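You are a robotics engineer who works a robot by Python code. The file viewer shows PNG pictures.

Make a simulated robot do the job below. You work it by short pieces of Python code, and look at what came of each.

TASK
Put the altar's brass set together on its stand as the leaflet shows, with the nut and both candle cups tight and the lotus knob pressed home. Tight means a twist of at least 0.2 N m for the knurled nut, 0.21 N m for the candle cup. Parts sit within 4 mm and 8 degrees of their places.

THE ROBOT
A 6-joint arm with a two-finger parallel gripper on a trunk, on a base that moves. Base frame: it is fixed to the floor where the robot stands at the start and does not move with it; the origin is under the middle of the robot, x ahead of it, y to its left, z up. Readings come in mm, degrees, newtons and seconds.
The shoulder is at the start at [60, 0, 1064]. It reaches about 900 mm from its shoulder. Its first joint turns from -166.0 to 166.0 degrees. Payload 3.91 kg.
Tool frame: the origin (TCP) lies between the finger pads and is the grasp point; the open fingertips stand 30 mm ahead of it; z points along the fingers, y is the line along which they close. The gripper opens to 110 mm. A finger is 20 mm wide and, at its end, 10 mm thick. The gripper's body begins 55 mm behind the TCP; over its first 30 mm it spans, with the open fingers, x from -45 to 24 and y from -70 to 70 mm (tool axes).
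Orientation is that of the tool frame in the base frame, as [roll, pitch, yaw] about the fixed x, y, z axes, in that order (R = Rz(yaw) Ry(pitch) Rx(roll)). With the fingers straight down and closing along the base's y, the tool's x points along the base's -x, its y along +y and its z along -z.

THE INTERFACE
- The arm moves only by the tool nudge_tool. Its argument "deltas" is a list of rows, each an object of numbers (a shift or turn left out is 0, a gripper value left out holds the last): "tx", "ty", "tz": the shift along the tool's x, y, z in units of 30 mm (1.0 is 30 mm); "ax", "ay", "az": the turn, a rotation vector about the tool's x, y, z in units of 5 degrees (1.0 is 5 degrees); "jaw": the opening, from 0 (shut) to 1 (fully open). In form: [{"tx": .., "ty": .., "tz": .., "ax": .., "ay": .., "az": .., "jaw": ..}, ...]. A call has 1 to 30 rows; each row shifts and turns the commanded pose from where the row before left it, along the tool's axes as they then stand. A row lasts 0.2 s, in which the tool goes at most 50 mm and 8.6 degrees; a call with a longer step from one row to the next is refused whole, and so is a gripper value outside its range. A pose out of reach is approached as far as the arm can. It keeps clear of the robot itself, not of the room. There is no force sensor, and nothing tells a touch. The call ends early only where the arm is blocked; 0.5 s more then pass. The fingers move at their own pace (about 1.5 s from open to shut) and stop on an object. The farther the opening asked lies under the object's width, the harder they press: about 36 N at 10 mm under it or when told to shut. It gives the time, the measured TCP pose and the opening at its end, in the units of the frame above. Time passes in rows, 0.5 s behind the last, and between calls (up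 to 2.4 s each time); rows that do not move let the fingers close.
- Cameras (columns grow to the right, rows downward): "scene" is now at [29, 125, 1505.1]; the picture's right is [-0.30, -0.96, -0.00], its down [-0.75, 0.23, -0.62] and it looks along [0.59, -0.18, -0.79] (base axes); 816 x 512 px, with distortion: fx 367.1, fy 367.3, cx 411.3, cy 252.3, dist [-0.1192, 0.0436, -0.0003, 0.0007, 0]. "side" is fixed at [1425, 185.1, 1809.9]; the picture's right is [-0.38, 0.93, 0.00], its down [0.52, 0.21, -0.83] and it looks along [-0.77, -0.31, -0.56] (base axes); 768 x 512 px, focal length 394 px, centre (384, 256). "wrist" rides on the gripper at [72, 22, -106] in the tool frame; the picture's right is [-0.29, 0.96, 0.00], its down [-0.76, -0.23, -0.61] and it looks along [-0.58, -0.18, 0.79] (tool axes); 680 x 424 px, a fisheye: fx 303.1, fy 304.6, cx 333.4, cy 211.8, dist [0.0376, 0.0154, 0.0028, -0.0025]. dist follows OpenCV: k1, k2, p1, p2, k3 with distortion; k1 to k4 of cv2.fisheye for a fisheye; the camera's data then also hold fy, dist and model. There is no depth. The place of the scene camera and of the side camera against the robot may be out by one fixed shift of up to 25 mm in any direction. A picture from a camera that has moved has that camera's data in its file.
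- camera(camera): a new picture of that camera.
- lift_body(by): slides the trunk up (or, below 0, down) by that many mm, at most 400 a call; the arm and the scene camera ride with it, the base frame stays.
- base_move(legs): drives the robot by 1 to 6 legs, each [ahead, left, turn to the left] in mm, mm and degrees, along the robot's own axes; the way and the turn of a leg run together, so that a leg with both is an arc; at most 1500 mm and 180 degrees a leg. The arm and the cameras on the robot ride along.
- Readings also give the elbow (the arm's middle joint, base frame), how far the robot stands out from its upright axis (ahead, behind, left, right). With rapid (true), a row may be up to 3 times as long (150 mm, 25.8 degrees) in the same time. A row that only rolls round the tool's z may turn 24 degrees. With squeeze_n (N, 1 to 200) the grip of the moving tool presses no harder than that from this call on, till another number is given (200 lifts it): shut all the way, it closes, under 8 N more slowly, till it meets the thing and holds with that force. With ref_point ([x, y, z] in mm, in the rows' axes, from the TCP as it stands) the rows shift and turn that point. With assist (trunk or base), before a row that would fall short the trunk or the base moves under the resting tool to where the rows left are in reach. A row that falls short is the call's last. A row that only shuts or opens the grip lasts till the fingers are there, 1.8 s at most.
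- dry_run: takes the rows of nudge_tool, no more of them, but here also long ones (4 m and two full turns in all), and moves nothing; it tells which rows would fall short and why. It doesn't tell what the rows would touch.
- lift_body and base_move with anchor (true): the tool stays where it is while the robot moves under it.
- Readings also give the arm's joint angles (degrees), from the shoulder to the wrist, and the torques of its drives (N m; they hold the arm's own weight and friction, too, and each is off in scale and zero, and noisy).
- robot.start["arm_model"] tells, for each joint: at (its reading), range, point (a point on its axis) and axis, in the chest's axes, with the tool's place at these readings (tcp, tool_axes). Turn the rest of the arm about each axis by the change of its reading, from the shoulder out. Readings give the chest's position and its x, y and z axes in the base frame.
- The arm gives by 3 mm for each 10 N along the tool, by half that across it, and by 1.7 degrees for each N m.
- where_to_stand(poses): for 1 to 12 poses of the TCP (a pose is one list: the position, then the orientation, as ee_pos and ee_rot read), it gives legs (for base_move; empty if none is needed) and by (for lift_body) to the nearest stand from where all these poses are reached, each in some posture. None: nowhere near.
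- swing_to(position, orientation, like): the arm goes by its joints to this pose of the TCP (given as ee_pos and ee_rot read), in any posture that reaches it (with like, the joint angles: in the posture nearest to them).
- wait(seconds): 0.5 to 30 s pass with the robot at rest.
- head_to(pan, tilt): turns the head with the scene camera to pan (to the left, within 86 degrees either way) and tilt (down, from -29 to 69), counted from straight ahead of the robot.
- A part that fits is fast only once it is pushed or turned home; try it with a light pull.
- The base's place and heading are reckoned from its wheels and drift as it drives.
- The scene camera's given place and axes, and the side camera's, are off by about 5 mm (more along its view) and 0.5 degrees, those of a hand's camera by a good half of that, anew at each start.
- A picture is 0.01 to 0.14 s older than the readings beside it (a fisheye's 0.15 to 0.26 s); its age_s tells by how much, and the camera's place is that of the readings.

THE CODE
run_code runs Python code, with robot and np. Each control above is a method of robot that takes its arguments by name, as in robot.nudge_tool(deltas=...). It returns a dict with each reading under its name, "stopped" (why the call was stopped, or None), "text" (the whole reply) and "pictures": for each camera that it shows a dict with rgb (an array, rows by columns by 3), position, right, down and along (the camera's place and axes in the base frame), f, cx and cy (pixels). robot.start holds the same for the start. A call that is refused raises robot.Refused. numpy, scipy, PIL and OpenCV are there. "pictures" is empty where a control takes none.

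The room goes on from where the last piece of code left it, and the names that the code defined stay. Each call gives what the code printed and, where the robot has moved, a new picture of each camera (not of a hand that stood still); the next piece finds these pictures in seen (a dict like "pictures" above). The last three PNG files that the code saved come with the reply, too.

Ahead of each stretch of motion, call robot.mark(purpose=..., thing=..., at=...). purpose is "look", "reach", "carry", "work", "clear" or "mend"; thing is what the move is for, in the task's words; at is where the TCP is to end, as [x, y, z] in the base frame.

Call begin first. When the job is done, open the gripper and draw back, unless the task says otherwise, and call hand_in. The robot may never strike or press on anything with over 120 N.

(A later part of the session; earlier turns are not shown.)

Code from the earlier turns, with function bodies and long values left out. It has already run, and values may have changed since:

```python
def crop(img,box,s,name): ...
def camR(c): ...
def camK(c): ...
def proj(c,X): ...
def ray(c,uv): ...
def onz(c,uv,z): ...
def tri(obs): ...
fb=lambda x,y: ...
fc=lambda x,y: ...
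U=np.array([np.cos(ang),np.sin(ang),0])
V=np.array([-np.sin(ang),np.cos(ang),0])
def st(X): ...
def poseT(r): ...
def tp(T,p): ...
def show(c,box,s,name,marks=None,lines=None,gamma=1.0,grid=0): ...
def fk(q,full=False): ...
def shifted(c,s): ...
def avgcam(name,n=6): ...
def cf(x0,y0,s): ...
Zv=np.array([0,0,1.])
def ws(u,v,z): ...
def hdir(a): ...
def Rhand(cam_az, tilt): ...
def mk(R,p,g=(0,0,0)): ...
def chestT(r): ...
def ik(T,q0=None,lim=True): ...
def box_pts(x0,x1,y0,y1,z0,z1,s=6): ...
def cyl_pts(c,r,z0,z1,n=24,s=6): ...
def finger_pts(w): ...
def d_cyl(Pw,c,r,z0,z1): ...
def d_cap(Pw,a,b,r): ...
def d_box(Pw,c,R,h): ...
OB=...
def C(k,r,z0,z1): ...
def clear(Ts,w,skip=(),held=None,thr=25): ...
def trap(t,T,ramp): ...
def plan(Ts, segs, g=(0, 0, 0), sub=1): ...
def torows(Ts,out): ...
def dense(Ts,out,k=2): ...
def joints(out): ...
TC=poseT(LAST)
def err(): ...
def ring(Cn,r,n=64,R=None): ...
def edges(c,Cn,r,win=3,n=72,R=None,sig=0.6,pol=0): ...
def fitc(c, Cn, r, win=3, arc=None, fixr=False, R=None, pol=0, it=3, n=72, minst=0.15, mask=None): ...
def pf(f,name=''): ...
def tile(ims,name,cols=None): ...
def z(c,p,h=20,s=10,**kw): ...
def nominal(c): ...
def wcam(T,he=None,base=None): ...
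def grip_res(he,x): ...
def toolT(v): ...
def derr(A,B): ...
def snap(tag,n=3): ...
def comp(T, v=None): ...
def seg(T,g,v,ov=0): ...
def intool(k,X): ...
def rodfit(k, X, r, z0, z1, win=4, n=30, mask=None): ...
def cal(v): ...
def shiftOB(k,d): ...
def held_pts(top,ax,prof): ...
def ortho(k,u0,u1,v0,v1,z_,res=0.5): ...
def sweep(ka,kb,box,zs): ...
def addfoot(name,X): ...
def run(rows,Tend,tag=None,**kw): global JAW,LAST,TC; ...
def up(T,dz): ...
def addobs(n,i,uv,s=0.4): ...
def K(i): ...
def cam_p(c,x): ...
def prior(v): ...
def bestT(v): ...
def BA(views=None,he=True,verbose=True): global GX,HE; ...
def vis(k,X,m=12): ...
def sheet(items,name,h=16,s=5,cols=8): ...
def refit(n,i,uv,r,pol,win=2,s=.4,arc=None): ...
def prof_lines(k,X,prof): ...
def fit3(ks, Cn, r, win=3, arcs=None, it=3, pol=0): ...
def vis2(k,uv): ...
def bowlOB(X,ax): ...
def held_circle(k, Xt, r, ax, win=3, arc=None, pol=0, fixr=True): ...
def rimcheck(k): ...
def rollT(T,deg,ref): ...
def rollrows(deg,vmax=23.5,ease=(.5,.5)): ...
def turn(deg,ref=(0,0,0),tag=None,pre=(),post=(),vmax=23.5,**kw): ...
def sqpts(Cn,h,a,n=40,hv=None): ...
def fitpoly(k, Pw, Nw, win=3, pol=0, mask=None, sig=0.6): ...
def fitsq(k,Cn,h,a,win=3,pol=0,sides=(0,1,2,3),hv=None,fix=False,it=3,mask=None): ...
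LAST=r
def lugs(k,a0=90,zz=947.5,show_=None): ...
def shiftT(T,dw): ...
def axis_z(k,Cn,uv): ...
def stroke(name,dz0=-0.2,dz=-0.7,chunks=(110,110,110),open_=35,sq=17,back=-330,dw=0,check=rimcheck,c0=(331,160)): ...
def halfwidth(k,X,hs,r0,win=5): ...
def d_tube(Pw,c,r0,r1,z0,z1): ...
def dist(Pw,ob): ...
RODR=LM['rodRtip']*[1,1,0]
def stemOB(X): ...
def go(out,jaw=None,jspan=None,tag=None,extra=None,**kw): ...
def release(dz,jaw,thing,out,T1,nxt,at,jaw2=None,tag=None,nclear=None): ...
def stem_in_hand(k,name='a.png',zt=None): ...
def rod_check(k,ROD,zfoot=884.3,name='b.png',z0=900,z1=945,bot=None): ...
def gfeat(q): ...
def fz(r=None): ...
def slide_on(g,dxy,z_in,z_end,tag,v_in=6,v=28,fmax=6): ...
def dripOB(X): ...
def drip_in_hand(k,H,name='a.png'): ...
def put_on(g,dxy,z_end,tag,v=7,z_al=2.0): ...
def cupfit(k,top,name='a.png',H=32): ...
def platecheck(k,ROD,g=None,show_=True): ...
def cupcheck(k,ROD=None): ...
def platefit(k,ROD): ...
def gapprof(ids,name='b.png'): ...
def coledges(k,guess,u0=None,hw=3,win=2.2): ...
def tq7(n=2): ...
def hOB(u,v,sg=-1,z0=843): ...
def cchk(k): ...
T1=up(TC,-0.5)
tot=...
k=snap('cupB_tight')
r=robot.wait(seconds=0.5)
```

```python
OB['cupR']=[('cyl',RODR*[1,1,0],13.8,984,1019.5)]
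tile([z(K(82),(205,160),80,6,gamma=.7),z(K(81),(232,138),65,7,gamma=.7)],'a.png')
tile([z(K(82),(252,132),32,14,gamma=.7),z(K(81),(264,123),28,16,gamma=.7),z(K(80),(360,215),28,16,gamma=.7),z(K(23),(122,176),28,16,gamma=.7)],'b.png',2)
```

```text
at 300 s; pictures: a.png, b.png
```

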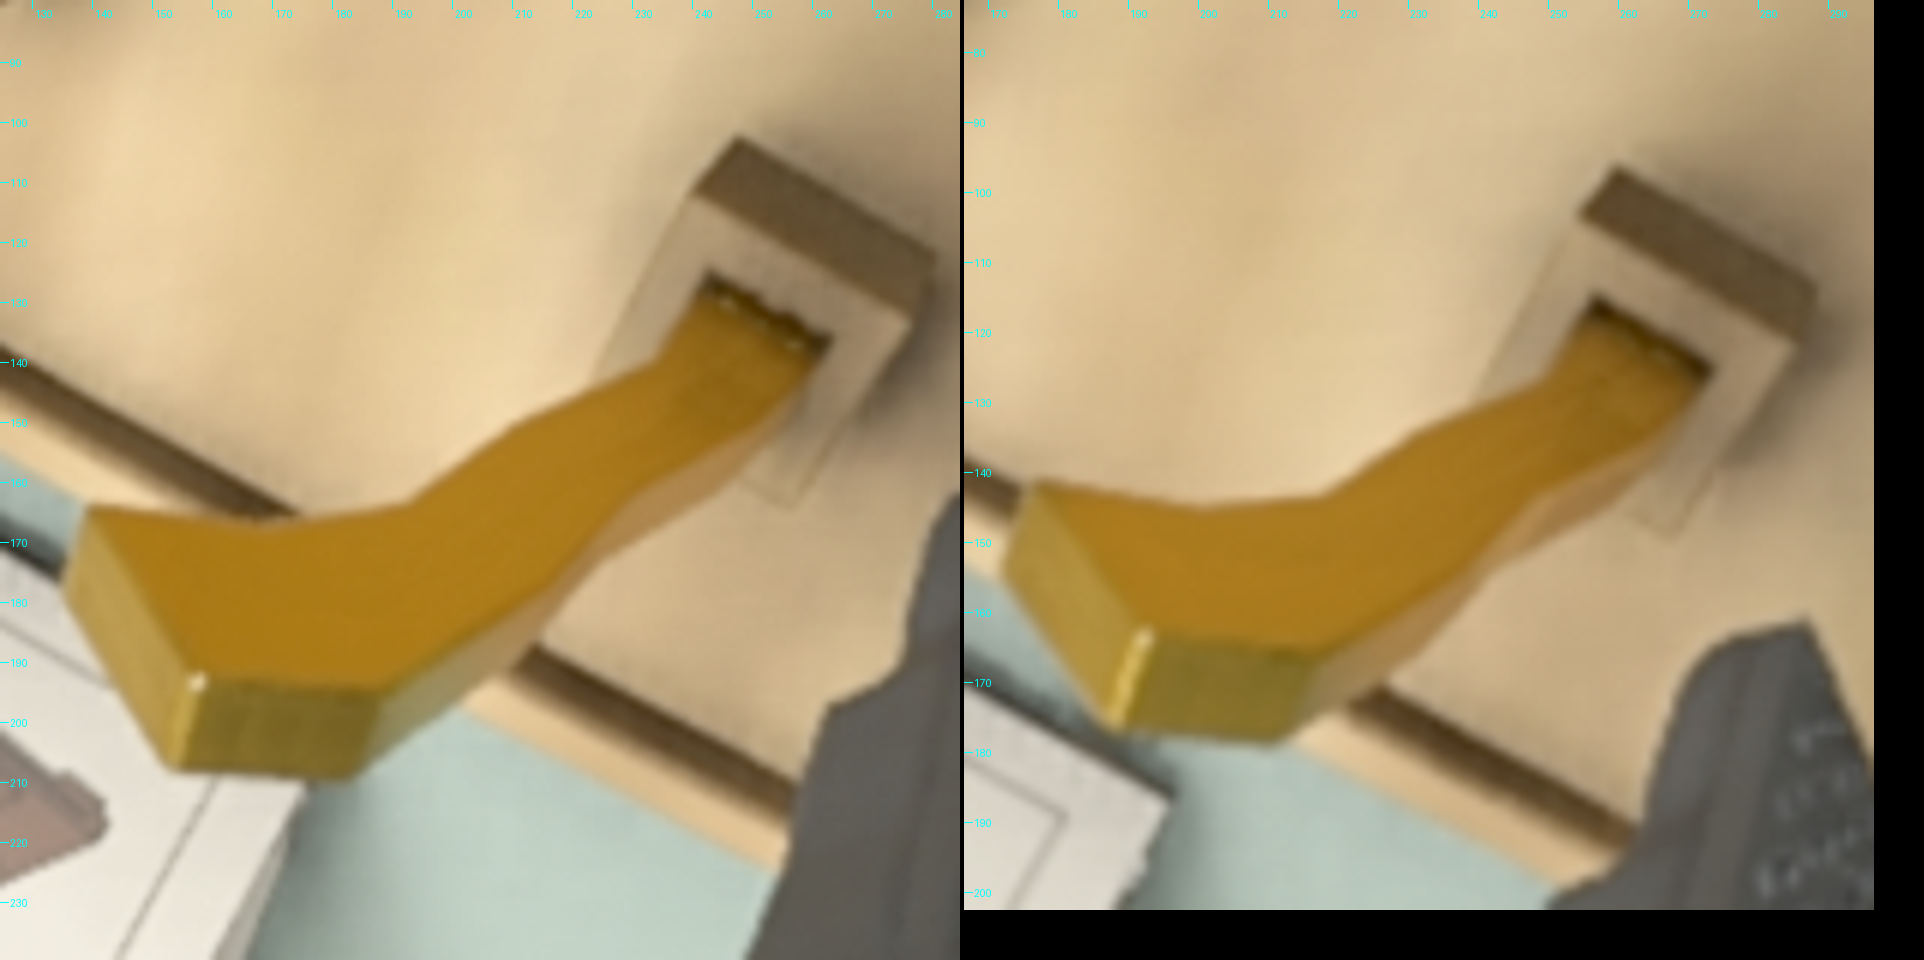

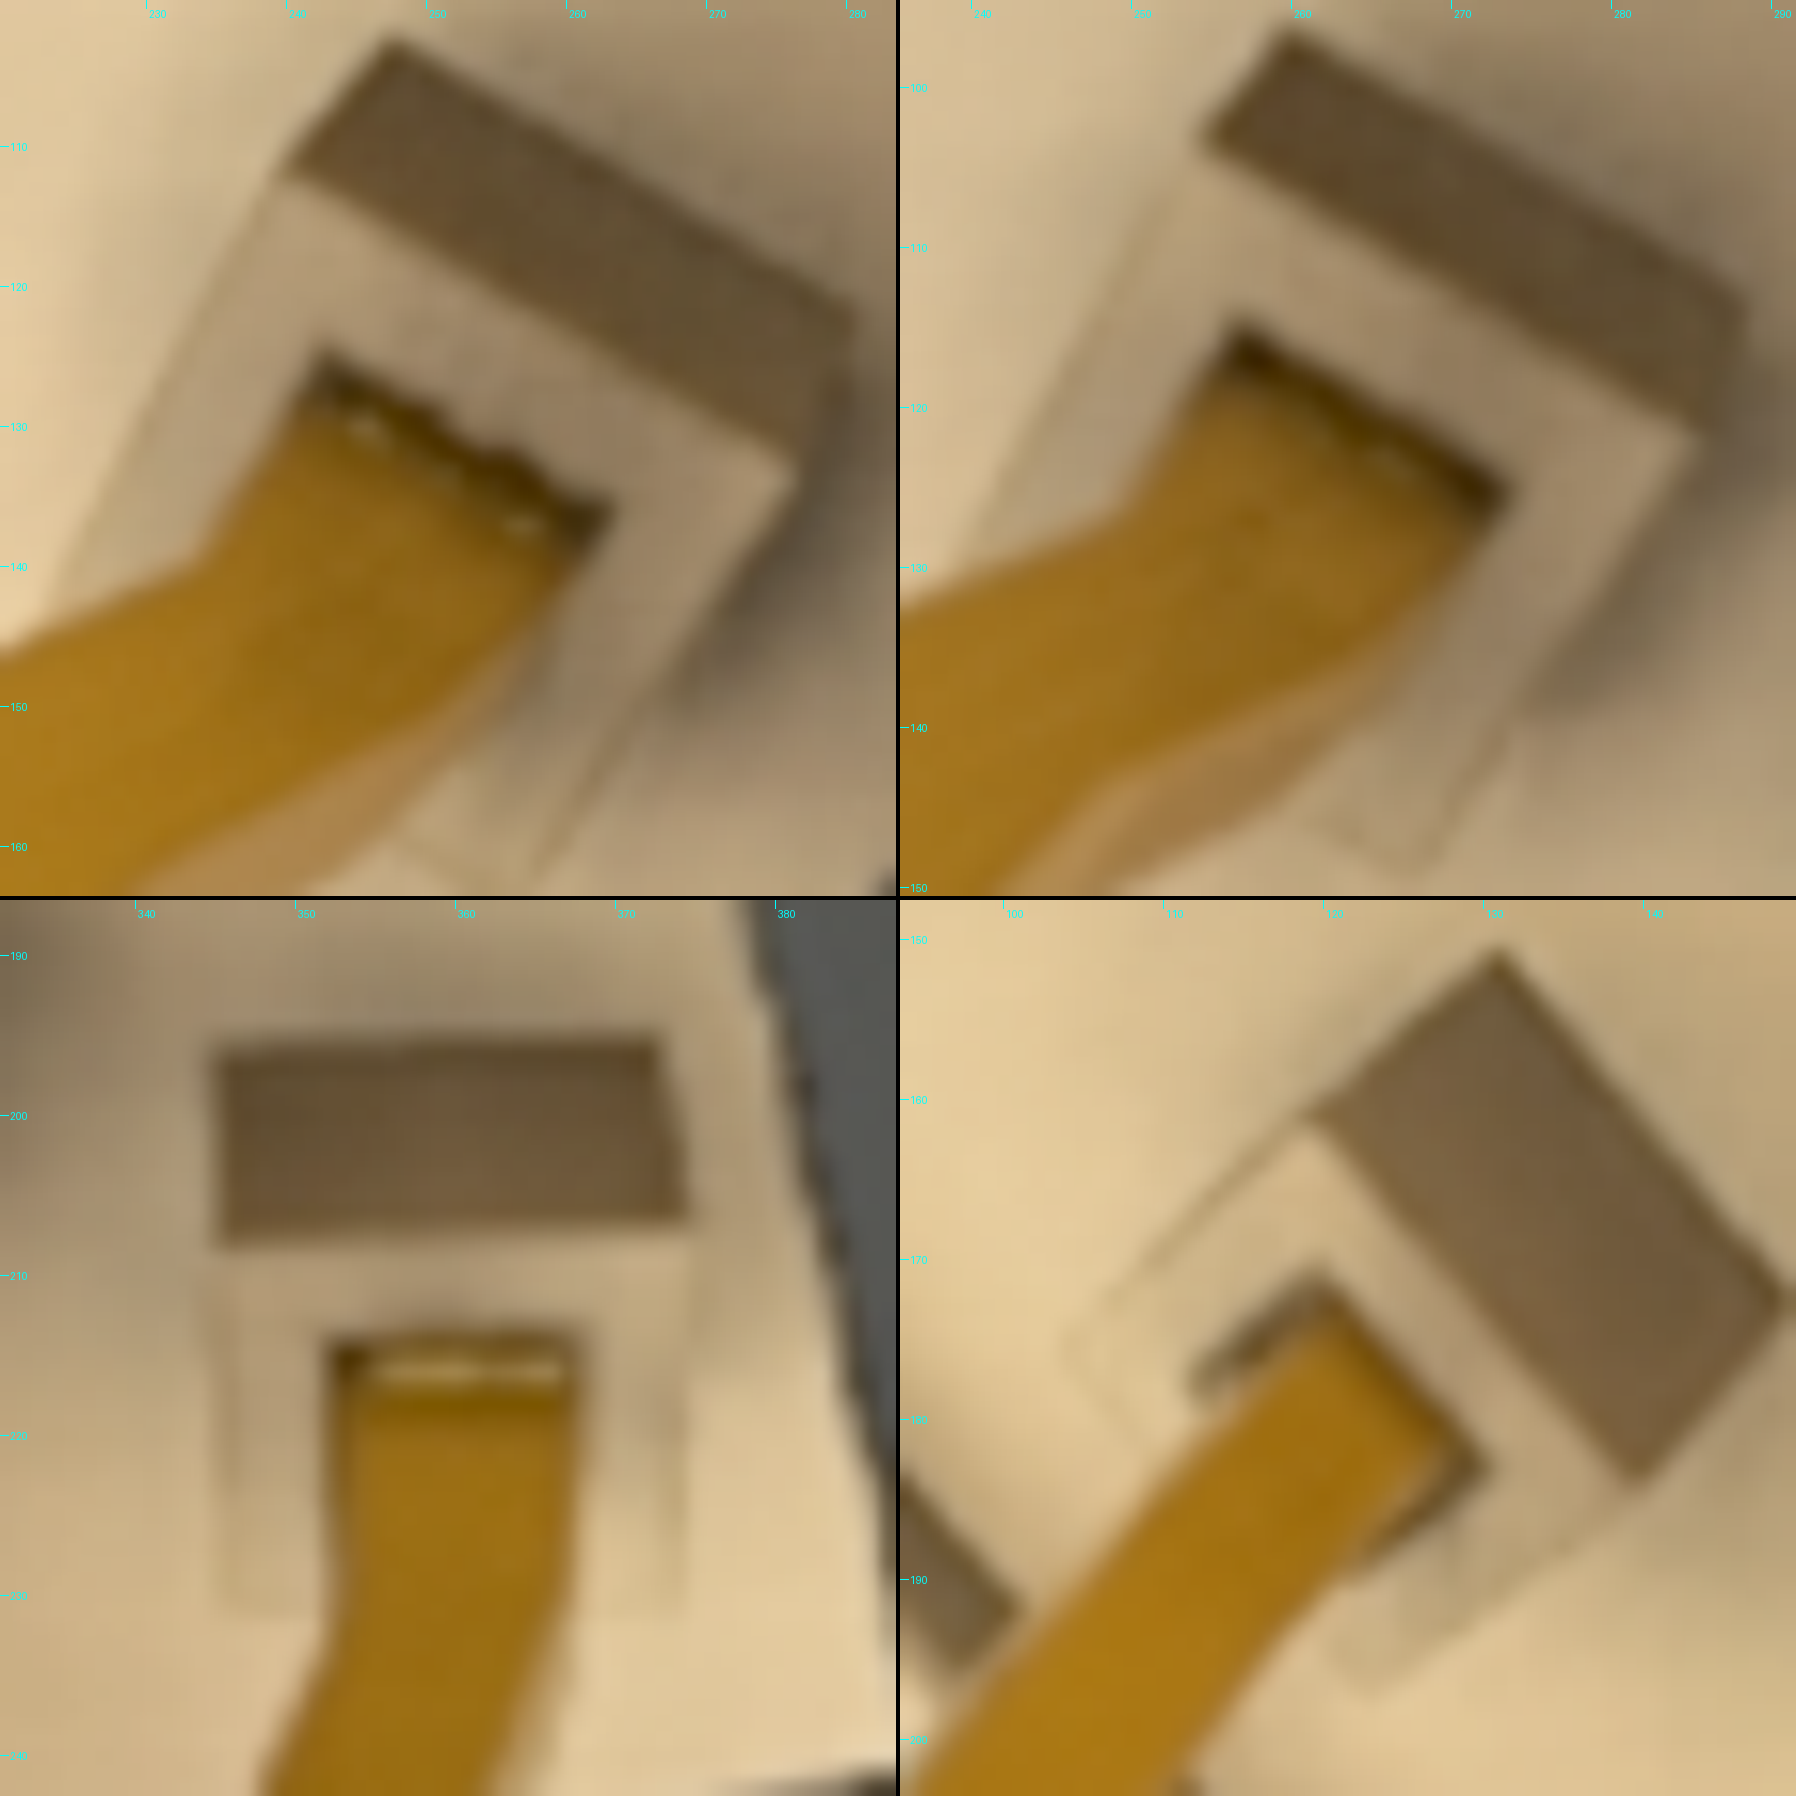

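```python
k=K(82)
print('bottom',[st(onz(k,uv,828)).round(1).tolist() for uv in ((247.5,102),(281,122))])
for zz in (841,842,843,844): print(zz,[st(onz(k,uv,zz)).round(1).tolist() for uv in ((239.3,111.7),(276.5,133),(256.5,164.5),(242.7,124.3),(263.7,135.8))])
k1=K(81)
print('bottom',[st(onz(k1,uv,828)).round(1).tolist() for uv in ((259.5,96),(288.5,113.5))])
for zz in (842,843): print(zz,[st(onz(k1,uv,zz)).round(1).tolist() for uv in ((254,103),(286,121.5),(268,150),(256.5,113.8),(274,125.3))])
def onplane(c,uv,P,n):
    d=ray(c,uv)[0]; o=c['position']; return o+d*((P-o)@n/(d@n))
V82=[(240,130),(234,139.5),(210,151.5),(192.5,163.5),(167.5,167.7),(139.5,164),(157,193),(188.5,195),(214,178.5),(229.5,163),(251.5,150.5),(259,139.5)]
V81=[(254,119),(249,127),(231,134.5),(218,143.2),(200.3,145),(176.5,140.8),(192,163.5),(217,166),(236.5,154.5),(248.5,143.5),(265,136),(271,128)]
for a,b in zip(V82,V81):
    X,res=tri([(k,a),(k1,b)])
    print(st(onplane(k,a,ws(40.3,0,0),U)).round(1),st(onplane(k1,b,ws(40.3,0,0),U)).round(1),st(X).round(1),res)
for i in (64,65,66,68,77,78,79,85,87,89,91): print(i,end=' '); lugs(K(i))
```

```text
bottom [[33.1, 383.1, 828.0], [33.1, 404.0, 828.0]]
841 [[34.3, 382.9, 841.0], [34.0, 404.2, 841.0], [55.7, 404.1, 841.0], [39.3, 387.4, 841.0], [38.9, 399.5, 841.0]]
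842 [[33.9, 383.0, 842.0], [33.6, 404.2, 842.0], [55.1, 404.0, 842.0], [38.8, 387.5, 842.0], [38.5, 399.5, 842.0]]
843 [[33.4, 383.0, 843.0], [33.1, 404.1, 843.0], [54.5, 404.0, 843.0], [38.3, 387.5, 843.0], [38.0, 399.4, 843.0]]
844 [[32.9, 383.1, 844.0], [32.6, 404.0, 844.0], [53.9, 403.9, 844.0], [37.8, 387.6, 844.0], [37.5, 399.4, 844.0]]
bottom [[34.3, 383.3, 828.0], [34.3, 404.2, 828.0]]
842 [[34.5, 383.3, 842.0], [34.0, 404.6, 842.0], [56.1, 404.8, 842.0], [39.4, 387.6, 842.0], [40.0, 399.9, 842.0]]
843 [[34.1, 383.3, 843.0], [33.6, 404.5, 843.0], [55.5, 404.7, 843.0], [39.0, 387.7, 843.0], [39.6, 399.8, 843.0]]
[ 40.3 387.9 845.9] [ 40.3 388.1 848. ] [ 46.7 387.5 833.9] [0.2, 0.2]
[ 40.3 388.1 856.9] [ 40.3 388.2 860. ] [ 50.3 387.4 839.4] [0.3, 0.3]
[ 40.3 382.6 875.1] [ 40.3 382.8 876.7] [ 44.7 382.  868.6] [0.2, 0.2]
[ 40.3 379.9 887.8] [ 40.3 380.3 889.4] [ 44.4 379.3 882.5] [0.3, 0.3]
[ 40.3 373.6 896.8] [ 40.3 374.6 897.6] [ 40.4 374.1 897.1] [0.5, 0.5]
[ 40.3 365.2 902.2] [ 40.3 365.7 903.4] [ 42.6 364.6 899.9] [0.3, 0.3]
[ 40.3 376.3 910.1] [ 40.3 376.7 911.6] [ 43.9 375.7 906.6] [0.3, 0.3]
[ 40.3 385.2 903.9] [ 40.3 385.5 905. ] [ 43.1 385.  900.9] [0.2, 0.2]
[ 40.3 389.8 889.4] [ 40.3 390.  890. ] [ 41.7 389.8 887.7] [0.2, 0.2]
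[ 40.3 391.9 875.5] [ 40.3 392.3 875.8] [ 40.6 392.1 875.2] [0.2, 0.2]
[ 40.3 397.6 857.7] [ 40.3 398.  859.6] [ 45.9 398.1 848. ] [0.3, 0.3]
[ 40.3 398.3 844.5] [ 40.3 399.  846.8] [ 46.5 399.2 832.8] [0.5, 0.5]
64 lugs [([3.2, 64.4, 947.5], np.float64(5.82), np.float64(90.3), 0.07), ([2.4, -63.9, 947.5], np.float64(4.87), np.float64(91.1), 0.12)] axis 89.6
65 lugs [([3.0, 64.0, 947.5], np.float64(5.77), np.float64(90.2), 0.07), ([2.8, -63.4, 947.5], np.float64(5.46), np.float64(90.0), 0.07)] axis 89.9
66 lugs [([3.4, 65.3, 947.5], np.float64(5.72), np.float64(90.5), 0.07), ([3.5, -64.8, 947.5], np.float64(5.32), np.float64(98.9), 0.09)] axis 90.0
68 lugs [([3.3, 64.0, 947.5], np.float64(5.81), np.float64(90.0), 0.08), ([3.1, -63.8, 947.5], np.float64(5.55), np.float64(90.9), 0.03)] axis 89.9
77 lugs [([1.9, 63.6, 947.5], np.float64(5.69), np.float64(90.3), 0.06), ([1.6, -63.9, 947.5], np.float64(5.53), np.float64(90.4), 0.05)] axis 89.9
78 lugs [([2.6, 63.4, 947.5], np.float64(5.69), np.float64(90.0), 0.07), ([2.9, -64.9, 947.5], np.float64(5.51), np.float64(89.6), 0.09)] axis 90.1
79 lugs [([2.8, 63.8, 947.5], np.float64(5.62), np.float64(88.4), 0.1), ([3.5, -63.2, 947.5], np.float64(6.33), np.float64(92.7), 0.16)] axis 90.3
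85 lugs [([5.5, 66.2, 947.5], np.float64(5.38), np.float64(81.0), 0.45), ([4.5, -66.9, 947.5], np.float64(5.61), np.float64(90.2), 0.04)] axis 89.6
87 lugs [([3.5, 61.6, 947.5], np.float64(5.32), np.float64(86.9), 0.12), ([3.8, -66.2, 947.5], np.float64(5.67), np.float64(90.5), 0.07)] axis 90.1
89 lugs [([3.2, 61.1, 947.5], np.float64(5.55), np.float64(84.4), 0.1), ([3.7, -66.3, 947.5], np.float64(5.65), np.float64(90.7), 0.06)] axis 90.2
91 lugs [([4.2, 60.9, 947.5], np.float64(5.82), np.float64(83.7), 0.12), ([4.1, -66.3, 947.5], np.float64(5.69), np.float64(91.0), 0.07)] axis 90.0
at 300 s; pictures: none, as the robot has not moved
```

```python
LUGL=ws(3.0,63.2,946); LUGR=ws(3.5,-65.5,946)
HOLD1=ws(44.1,393.6,843); HOLD2=ws(44.3,473.7,843)
def hOB(B,sg=-1):
    P=[B+V*sg*dv+Zv*dz for dv,dz in ((0.3,0),(0.5,15),(6,32),(8.5,46),(14,57),(22.6,63))]
    return [('cap',P[i],P[i+1],5.5) for i in range(5)]
OB['h1']=hOB(HOLD1); OB['h2']=hOB(HOLD2)
FT=np.array([0,0,29.6])
RH1=Rhand(90,10); G1=HOLD1-V*3.3+Zv*22
p0=tp(TC,FT)[0]; print(st(p0))
pre=G1-RH1[:,2]*56
outH=plan(TC,[(p0+Zv*38,None,22,0),(pre*[1,1,0]+Zv*(p0[2]+38),RH1,44,1.2),(pre,None,32,4.0)],FT)
print(len(outH),clear(dense(TC,outH,3),36,thr=22)); print(joints(outH))
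for T in outH: print(st(tp(T,FT)[0]))
T=mk(RH1,G1,FT); print('grip',clear(dense(outH[-1],[T],8),24,thr=22),ik(T))
print('place R',clear([mk(RH1,G1-HOLD1+LUGR,FT)],24,thr=25))
for tl in (14,16,18,20):
    T=mk(Rhand(90,tl),HOLD2-V*3+Zv*22,FT); Tp=mk(Rhand(90,tl),HOLD2-V*3+Zv*22-Rhand(90,tl)[:,2]*56,FT); Tu=up(T,25)
    print(tl,np.round(ik(T)[0],1),ik(T)[1],'pre',np.round(ik(Tp)[0][3],1),ik(Tp)[1],'up',np.round(ik(Tu)[0][3],1),ik(Tu)[1])
    print('  place L',clear([mk(Rhand(270,tl),LUGL+V*3+Zv*22,FT)],24,thr=25))
```

```text
[   3.63 -147.82  999.6 ]
19 {('fing', 'rodR'): (14.7, 0), ('fing', 'dripR'): (18.2, 0), ('fing', 'cupR'): (3.8, 4), ('fing', 'cupL'): (16.4, 31), ('fing', 'h1'): (16.1, 56)}
('qmin', array([-36.48,  30.95,   0.  ,  35.09,   0.02,  69.99,  55.27]), 'qmax', array([ 13.07,  64.05,   0.  ,  76.56,   8.39,  81.34, 125.15]), 'end', array([-36.48,  64.05,   0.  ,  37.78,   8.39,  72.3 , 124.68]), 'step', array([4.86, 5.25, 0.  , 6.53, 0.88, 3.35, 6.45]))
[   3.63 -147.82 1005.95]
[   3.63 -147.82 1024.07]
[   4.   -143.   1036.26]
[   5.67 -121.28 1037.6 ]
[   8.63  -82.57 1037.6 ]
[  11.99  -38.77 1037.6 ]
[  15.34    5.03 1037.6 ]
[  18.69   48.83 1037.6 ]
[  22.05   92.63 1037.6 ]
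[  25.4   136.43 1037.6 ]
[  28.76  180.23 1037.6 ]
[  32.11  224.03 1037.6 ]
[  35.47  267.83 1037.39]
[  38.82  311.63 1028.71]
[  41.87  351.41 1007.27]
[ 43.64 374.61 975.99]
[ 44.1  380.58 945.67]
[ 44.1  380.58 926.53]
[ 44.1  380.58 920.15]
grip {('fing', 'h1'): (6.5, 1), ('fing', 'hold1'): (20.1, 7)} (array([-37.17,  69.12,   0.  ,  37.5 ,   8.58,  67.46, 124.64]), 0.0)
place R {('fing', 'bowlC'): (14.8, 0), ('body', 'cupR'): (24.5, 0)}
14 [-41.4  79.8   0.   16.1  10.8  74.9 129.8] 0.0 pre 19.2 0.0 up 15.0 0.0
  place L {('fing', 'bowlC'): (13.8, 0), ('body', 'cupL'): (19.7, 0)}
16 [-40.9  78.2   0.   19.7  12.6  71.7 128.4] 0.0 pre 23.2 0.0 up 18.8 0.0
  place L {('fing', 'bowlC'): (14.0, 0), ('body', 'cupL'): (17.4, 0)}
18 [-40.4  76.9   0.   22.9  14.5  68.8 126.9] 0.0 pre 26.8 0.0 up 22.1 0.0
  place L {('fing', 'bowlC'): (14.3, 0), ('body', 'cupL'): (15.1, 0)}
20 [-39.9  75.7   0.   25.8  16.6  66.1 125.2] 0.0 pre 30.0 0.0 up 25.1 0.0
  place L {('fing', 'bowlC'): (14.5, 0), ('body', 'cupL'): (12.6, 0)}
at 300 s; pictures: none, as the robot has not moved
```

```python
k=release(0,40,'candle cup',outH,TC,'handle',mk(RH1,G1,FT)[:3,3],jaw2=24,tag='h1_pre',nclear=4)
fo=fitsq(k,HOLD1,10.5,90,win=3,sides=(0,1,3)); fi=fitsq(k,HOLD1,6,90,win=2.5,pol=1,sides=(0,1,3))
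for f in (fo,fi): print(st(f['C']),f['r'],f['a'],f['mad'],intool(k,f['C']))
print(derr(k['T'],TC))
def hlines(k,B,sg=-1,th=3.5,R=None):
    P=np.array([(-5.3,2),(-5.3,15),(-10.8,32),(-13.5,45),(-19.7,54),(-28.2,59.5),(-17.1,67.5),(-8.2,61),(-3.6,46.5),(-1.4,32.5),(4.4,15),(4.9,2)])
    R=np.c_[U,V*-sg,Zv] if R is None else R
    return [proj(k,[B+R@np.array([s*th,a,b]) for a,b in P]) for s in (1,-1)]
tile([z(k,proj(k,HOLD1+Zv*30)[0],60,8,lines=[fo['line'],fi['line']]+hlines(k,HOLD1),gamma=.7),z(k,proj(k,HOLD1+Zv*30)[0],60,8,gamma=.7)],'a.png')
```

```text
t 300.6 stopped None w 39.8 err ([-0.73, 1.03, -0.8], [-0.3, 0.2, -0.0]) q [12.7, 34.0, 0.0, 77.1, -0.4, 69.0, 55.7] tq [1.01, -16.57, 0.01, -6.84, 0.23, -0.02, 0.07] chest [186.9, -86.2, 1063.3]
t 305.4 stopped None w 23.7 err ([-2.34, 1.2, -1.5], [-0.2, -0.0, 0.4]) q [-36.5, 63.7, 0.0, 38.6, 8.5, 72.0, 124.2] tq [0.96, -23.72, -0.08, -7.38, 0.38, -0.19, 0.07] chest [185.7, -84.3, 1064.1]
 view 94 h1_pre cam-cmd ([-2.47, 2.33, -0.48], [-0.16, 0.19, 0.58])
[ 42.58 392.8  843.  ] 10.18312034565541 89.20358584060222 0.08251855428484706 [ -1.39  -0.43 107.6 ]
[ 42.43 392.58 843.  ] 6.098776962587118 88.86053742238896 0.08354604422803352 [ -1.61  -0.58 107.56]
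([-0.77, 0.39, -0.04], [-0.18, 0.09, 0.49])
at 305 s; pictures: scene, wrist, side, a.png
```

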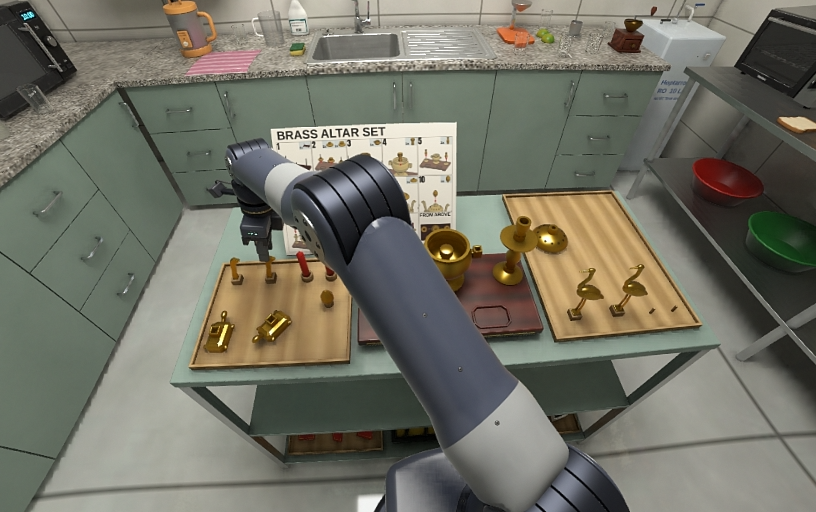

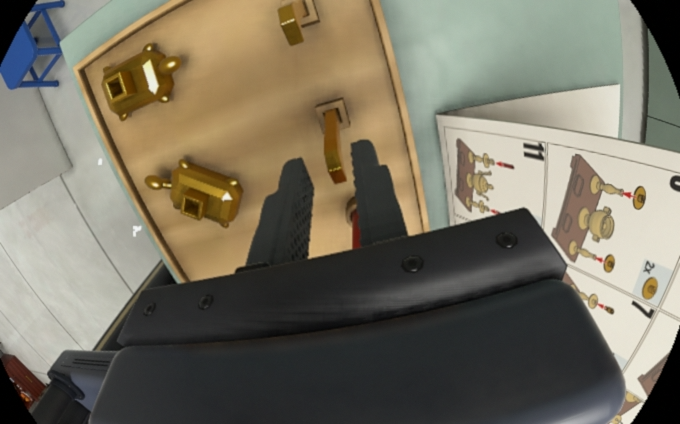

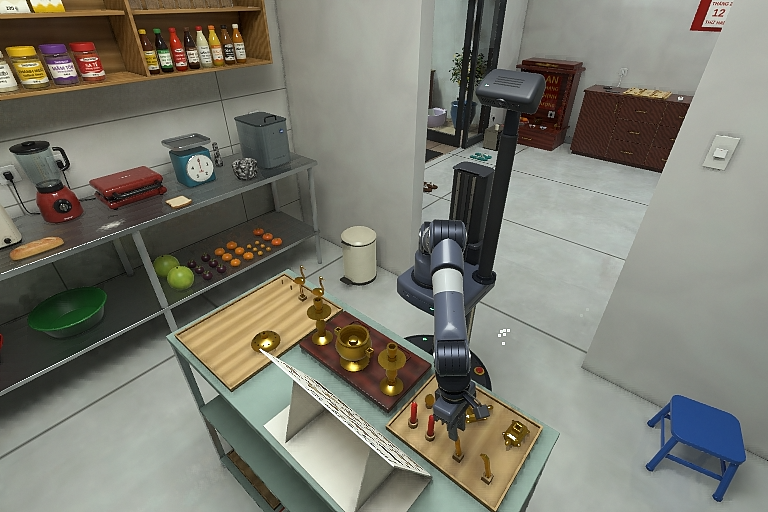

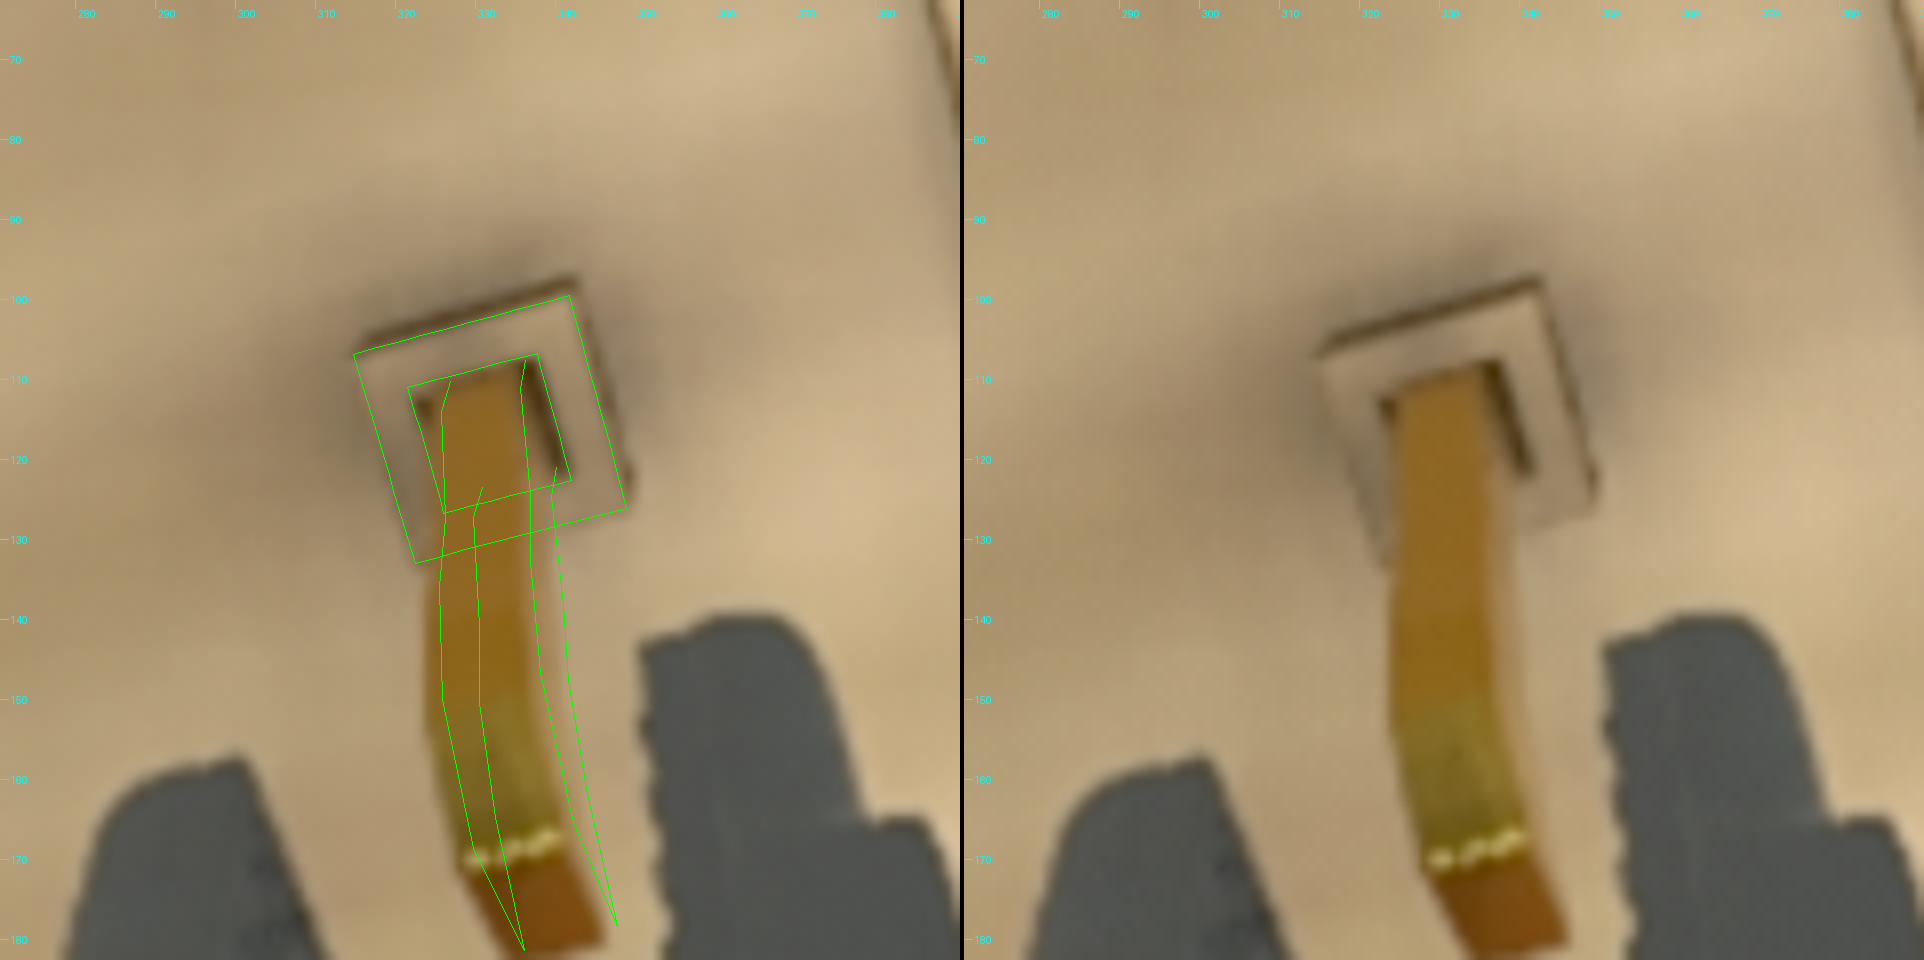

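```python
G1b=G1-U*0.5-V*0.8
k=go(plan(TC,[(G1b,None,20,0)],FT),extra=[{},{'jaw':0},{}],tag='h1_grip'); print(fz())
fo=fitsq(k,HOLD1,10.5,90,win=3,sides=(0,1,3)); fi=fitsq(k,HOLD1,6,90,win=2.5,pol=1,sides=(0,1,3))
for f in (fo,fi): print(st(f['C']),f['r'],f['a'],f['mad'],intool(k,f['C']))
print(derr(k['T'],TC))
tile([z(k,(331,160),45,10,lines=[fo['line'],fi['line']],gamma=.7),z(k,(331,160),45,10,gamma=.7)],'a.png')
```

```text
t 307.9 stopped None w 7.8 err ([-1.93, 1.61, -1.25], [-0.3, 0.1, 0.42]) q [-37.3, 69.0, 0.0, 38.0, 8.6, 67.4, 124.2] tq [0.48, -24.36, 0.0, -7.43, 0.38, -0.18, 0.09] chest [185.8, -84.3, 1064.0]
 view 95 h1_grip cam-cmd ([-1.69, 2.63, -1.79], [-0.31, 0.18, 0.45])
0.5
[ 43.6  392.06 843.  ] 10.600590533907292 94.46551045946563 0.3571634326034036 [-1.52  0.68 51.35]
[ 43.04 393.13 843.  ] 5.308031962598291 87.52049426908633 0.13462989203727543 [-0.46  0.13 51.53]
([-0.5, 0.55, -0.28], [-0.3, 0.14, 0.43])
at 308 s; pictures: scene, wrist, side, a.png
```

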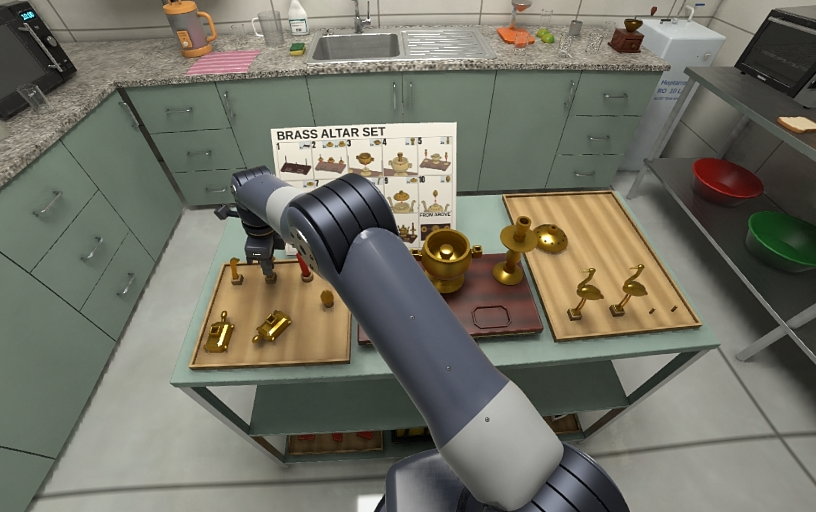

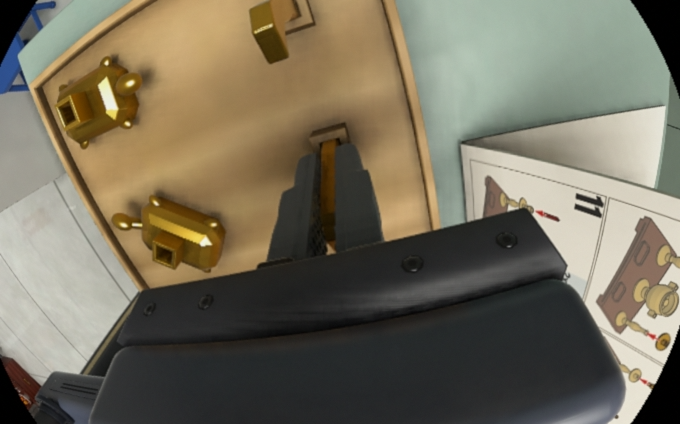

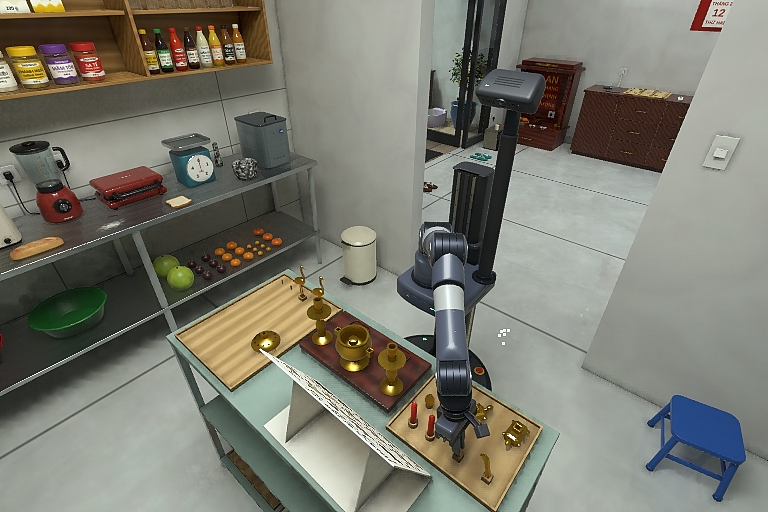

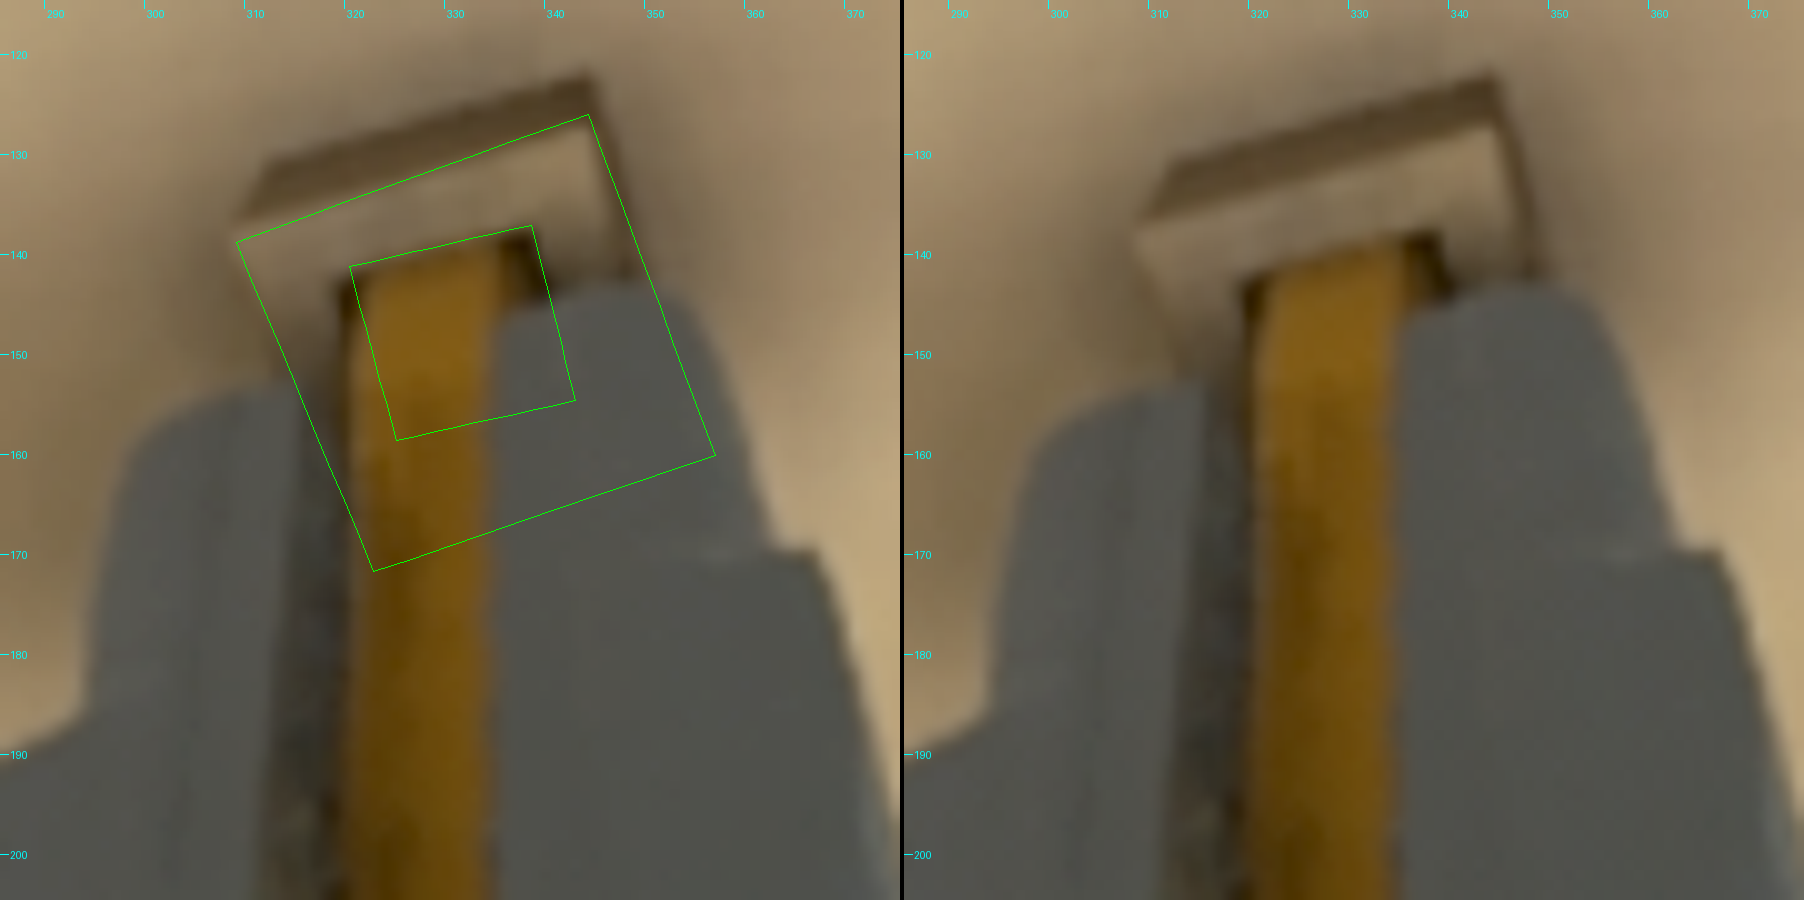

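```python
a,b=onz(k,(319,142.8),843),onz(k,(339,137.3),843); c,d=onz(k,(308.5,137),843),onz(k,(344.5,126.7),843)
print(st(a),st(b),st(c),st(d))
Hc=((a+b)/2-V*6+(c+d)/2-V*10.5)/2; GS=intool(k,Hc); print(st(Hc),GS)
OB.pop('h1',None)
RH=RH1
def hheld(T,B,sg=-1):
    P=[]
    for dv,dz,hw in ((0,-15,5),(0,-7,5),(0.3,0,5),(0.5,15,5),(6,32,5),(8.5,46,5),(14,57,6),(22.6,63,6)):
        for su in(-1,1):
            for sv in (-1,1): P.append(B+V*(sg*dv+sv*hw)+Zv*dz+U*su*(5 if dz<=0 else 3.9))
    return (np.array(P)-T[:3,3])@T[:3,:3]
hp=hheld(k['T'],Hc)
p0=tp(TC,GS)[0]
over=LUGR+Zv*27
outH=plan(TC,[(p0+Zv*22,None,9,0),(p0*[1,1,0]+Zv*1052,None,40,1.6),(over*[1,1,0]+Zv*1052,Rhand(90.0,10),44,3.6),(over,None,24,3.0)],GS)
print(len(outH),clear(dense(TC,outH,3),8,held=hp,thr=22)); print(joints(outH))
for T in outH: print(st(tp(T,GS)[0]))
```

```text
[ 36.89 398.03 843.  ] [ 48.69 398.03 843.  ] [ 32.17 402.93 843.  ] [ 53.31 403.05 843.  ]
[ 42.76 392.26 843.  ] [-1.32 -0.15 51.38]
23 {('fing', 'hold1'): (20.8, 0), ('held', 'table'): (1.9, 0), ('held', 'hold1'): (-6.0, 0), ('held', 'cupL'): (17.5, 41), ('held', 'bowlC'): (9.6, 68)}
('qmin', array([-36.94,  29.16,   0.  ,  28.96,   8.09,  67.42,  77.66]), 'qmax', array([  8.69,  68.77,   0.  ,  78.99,  10.72,  87.28, 126.45]), 'end', array([ 8.68, 33.73,  0.  , 78.99, 10.72, 69.06, 77.66]), 'step', array([5.09, 5.8 , 0.  , 7.98, 0.35, 5.12, 5.11]))
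[ 43.45 391.99 845.09]
[ 43.45 391.99 850.42]
[ 43.45 391.99 858.37]
[ 43.45 391.99 866.88]
[ 43.45 391.99 886.33]
[ 43.45 391.99 919.43]
[ 43.45 391.98 958.7 ]
[ 42.68 383.23 997.98]
[  40.44  357.57 1031.04]
[  36.89  316.88 1048.76]
[  33.13  273.84 1052.  ]
[  29.37  230.8  1052.  ]
[  25.61  187.76 1052.  ]
[  21.85  144.71 1052.  ]
[  18.1   101.67 1052.  ]
[  14.34   58.63 1052.  ]
[  10.58   15.59 1052.  ]
[   6.93  -26.17 1048.27]
[   4.49  -54.18 1035.32]
[   3.52  -65.29 1013.7 ]
[  3.5  -65.5  991.51]
[  3.5  -65.5  977.63]
[  3.5 -65.5 973. ]
at 308 s; pictures: none, as the robot has not moved
```

```python
robot.mark(purpose='carry',thing='handle',at=mk(RH1,LUGR,GS)[:3,3].tolist())
k=go(outH,tag='h1_over',extra=[{},{}]); print(fz())
def sqline(k,Cn,h,a=90): return proj(k,sqpts(Cn,h,a))
Sx=tp(k['T'],GS)[0]
tile([z(k,(331,145),45,10,lines=[sqline(k,LUGR,5.7),sqline(k,LUGR,10),sqline(k,Sx,5),sqline(k,Sx-Zv*15,5)],gamma=.7),z(k,(331,145),45,10,gamma=.7)],'a.png')
```

```text
t 313.6 stopped None w 7.8 err ([-0.94, 1.98, -2.33], [-0.2, 0.1, 0.42]) q [8.3, 33.7, 0.0, 79.3, 10.5, 68.9, 77.7] tq [0.33, -15.71, 0.02, -6.66, 0.42, -0.04, 0.11] chest [185.6, -85.8, 1063.3]
 view 96 h1_over cam-cmd ([-0.58, 2.66, -1.82], [-0.27, 0.16, 0.5])
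0.6
at 314 s; pictures: scene, wrist, side, a.png
```

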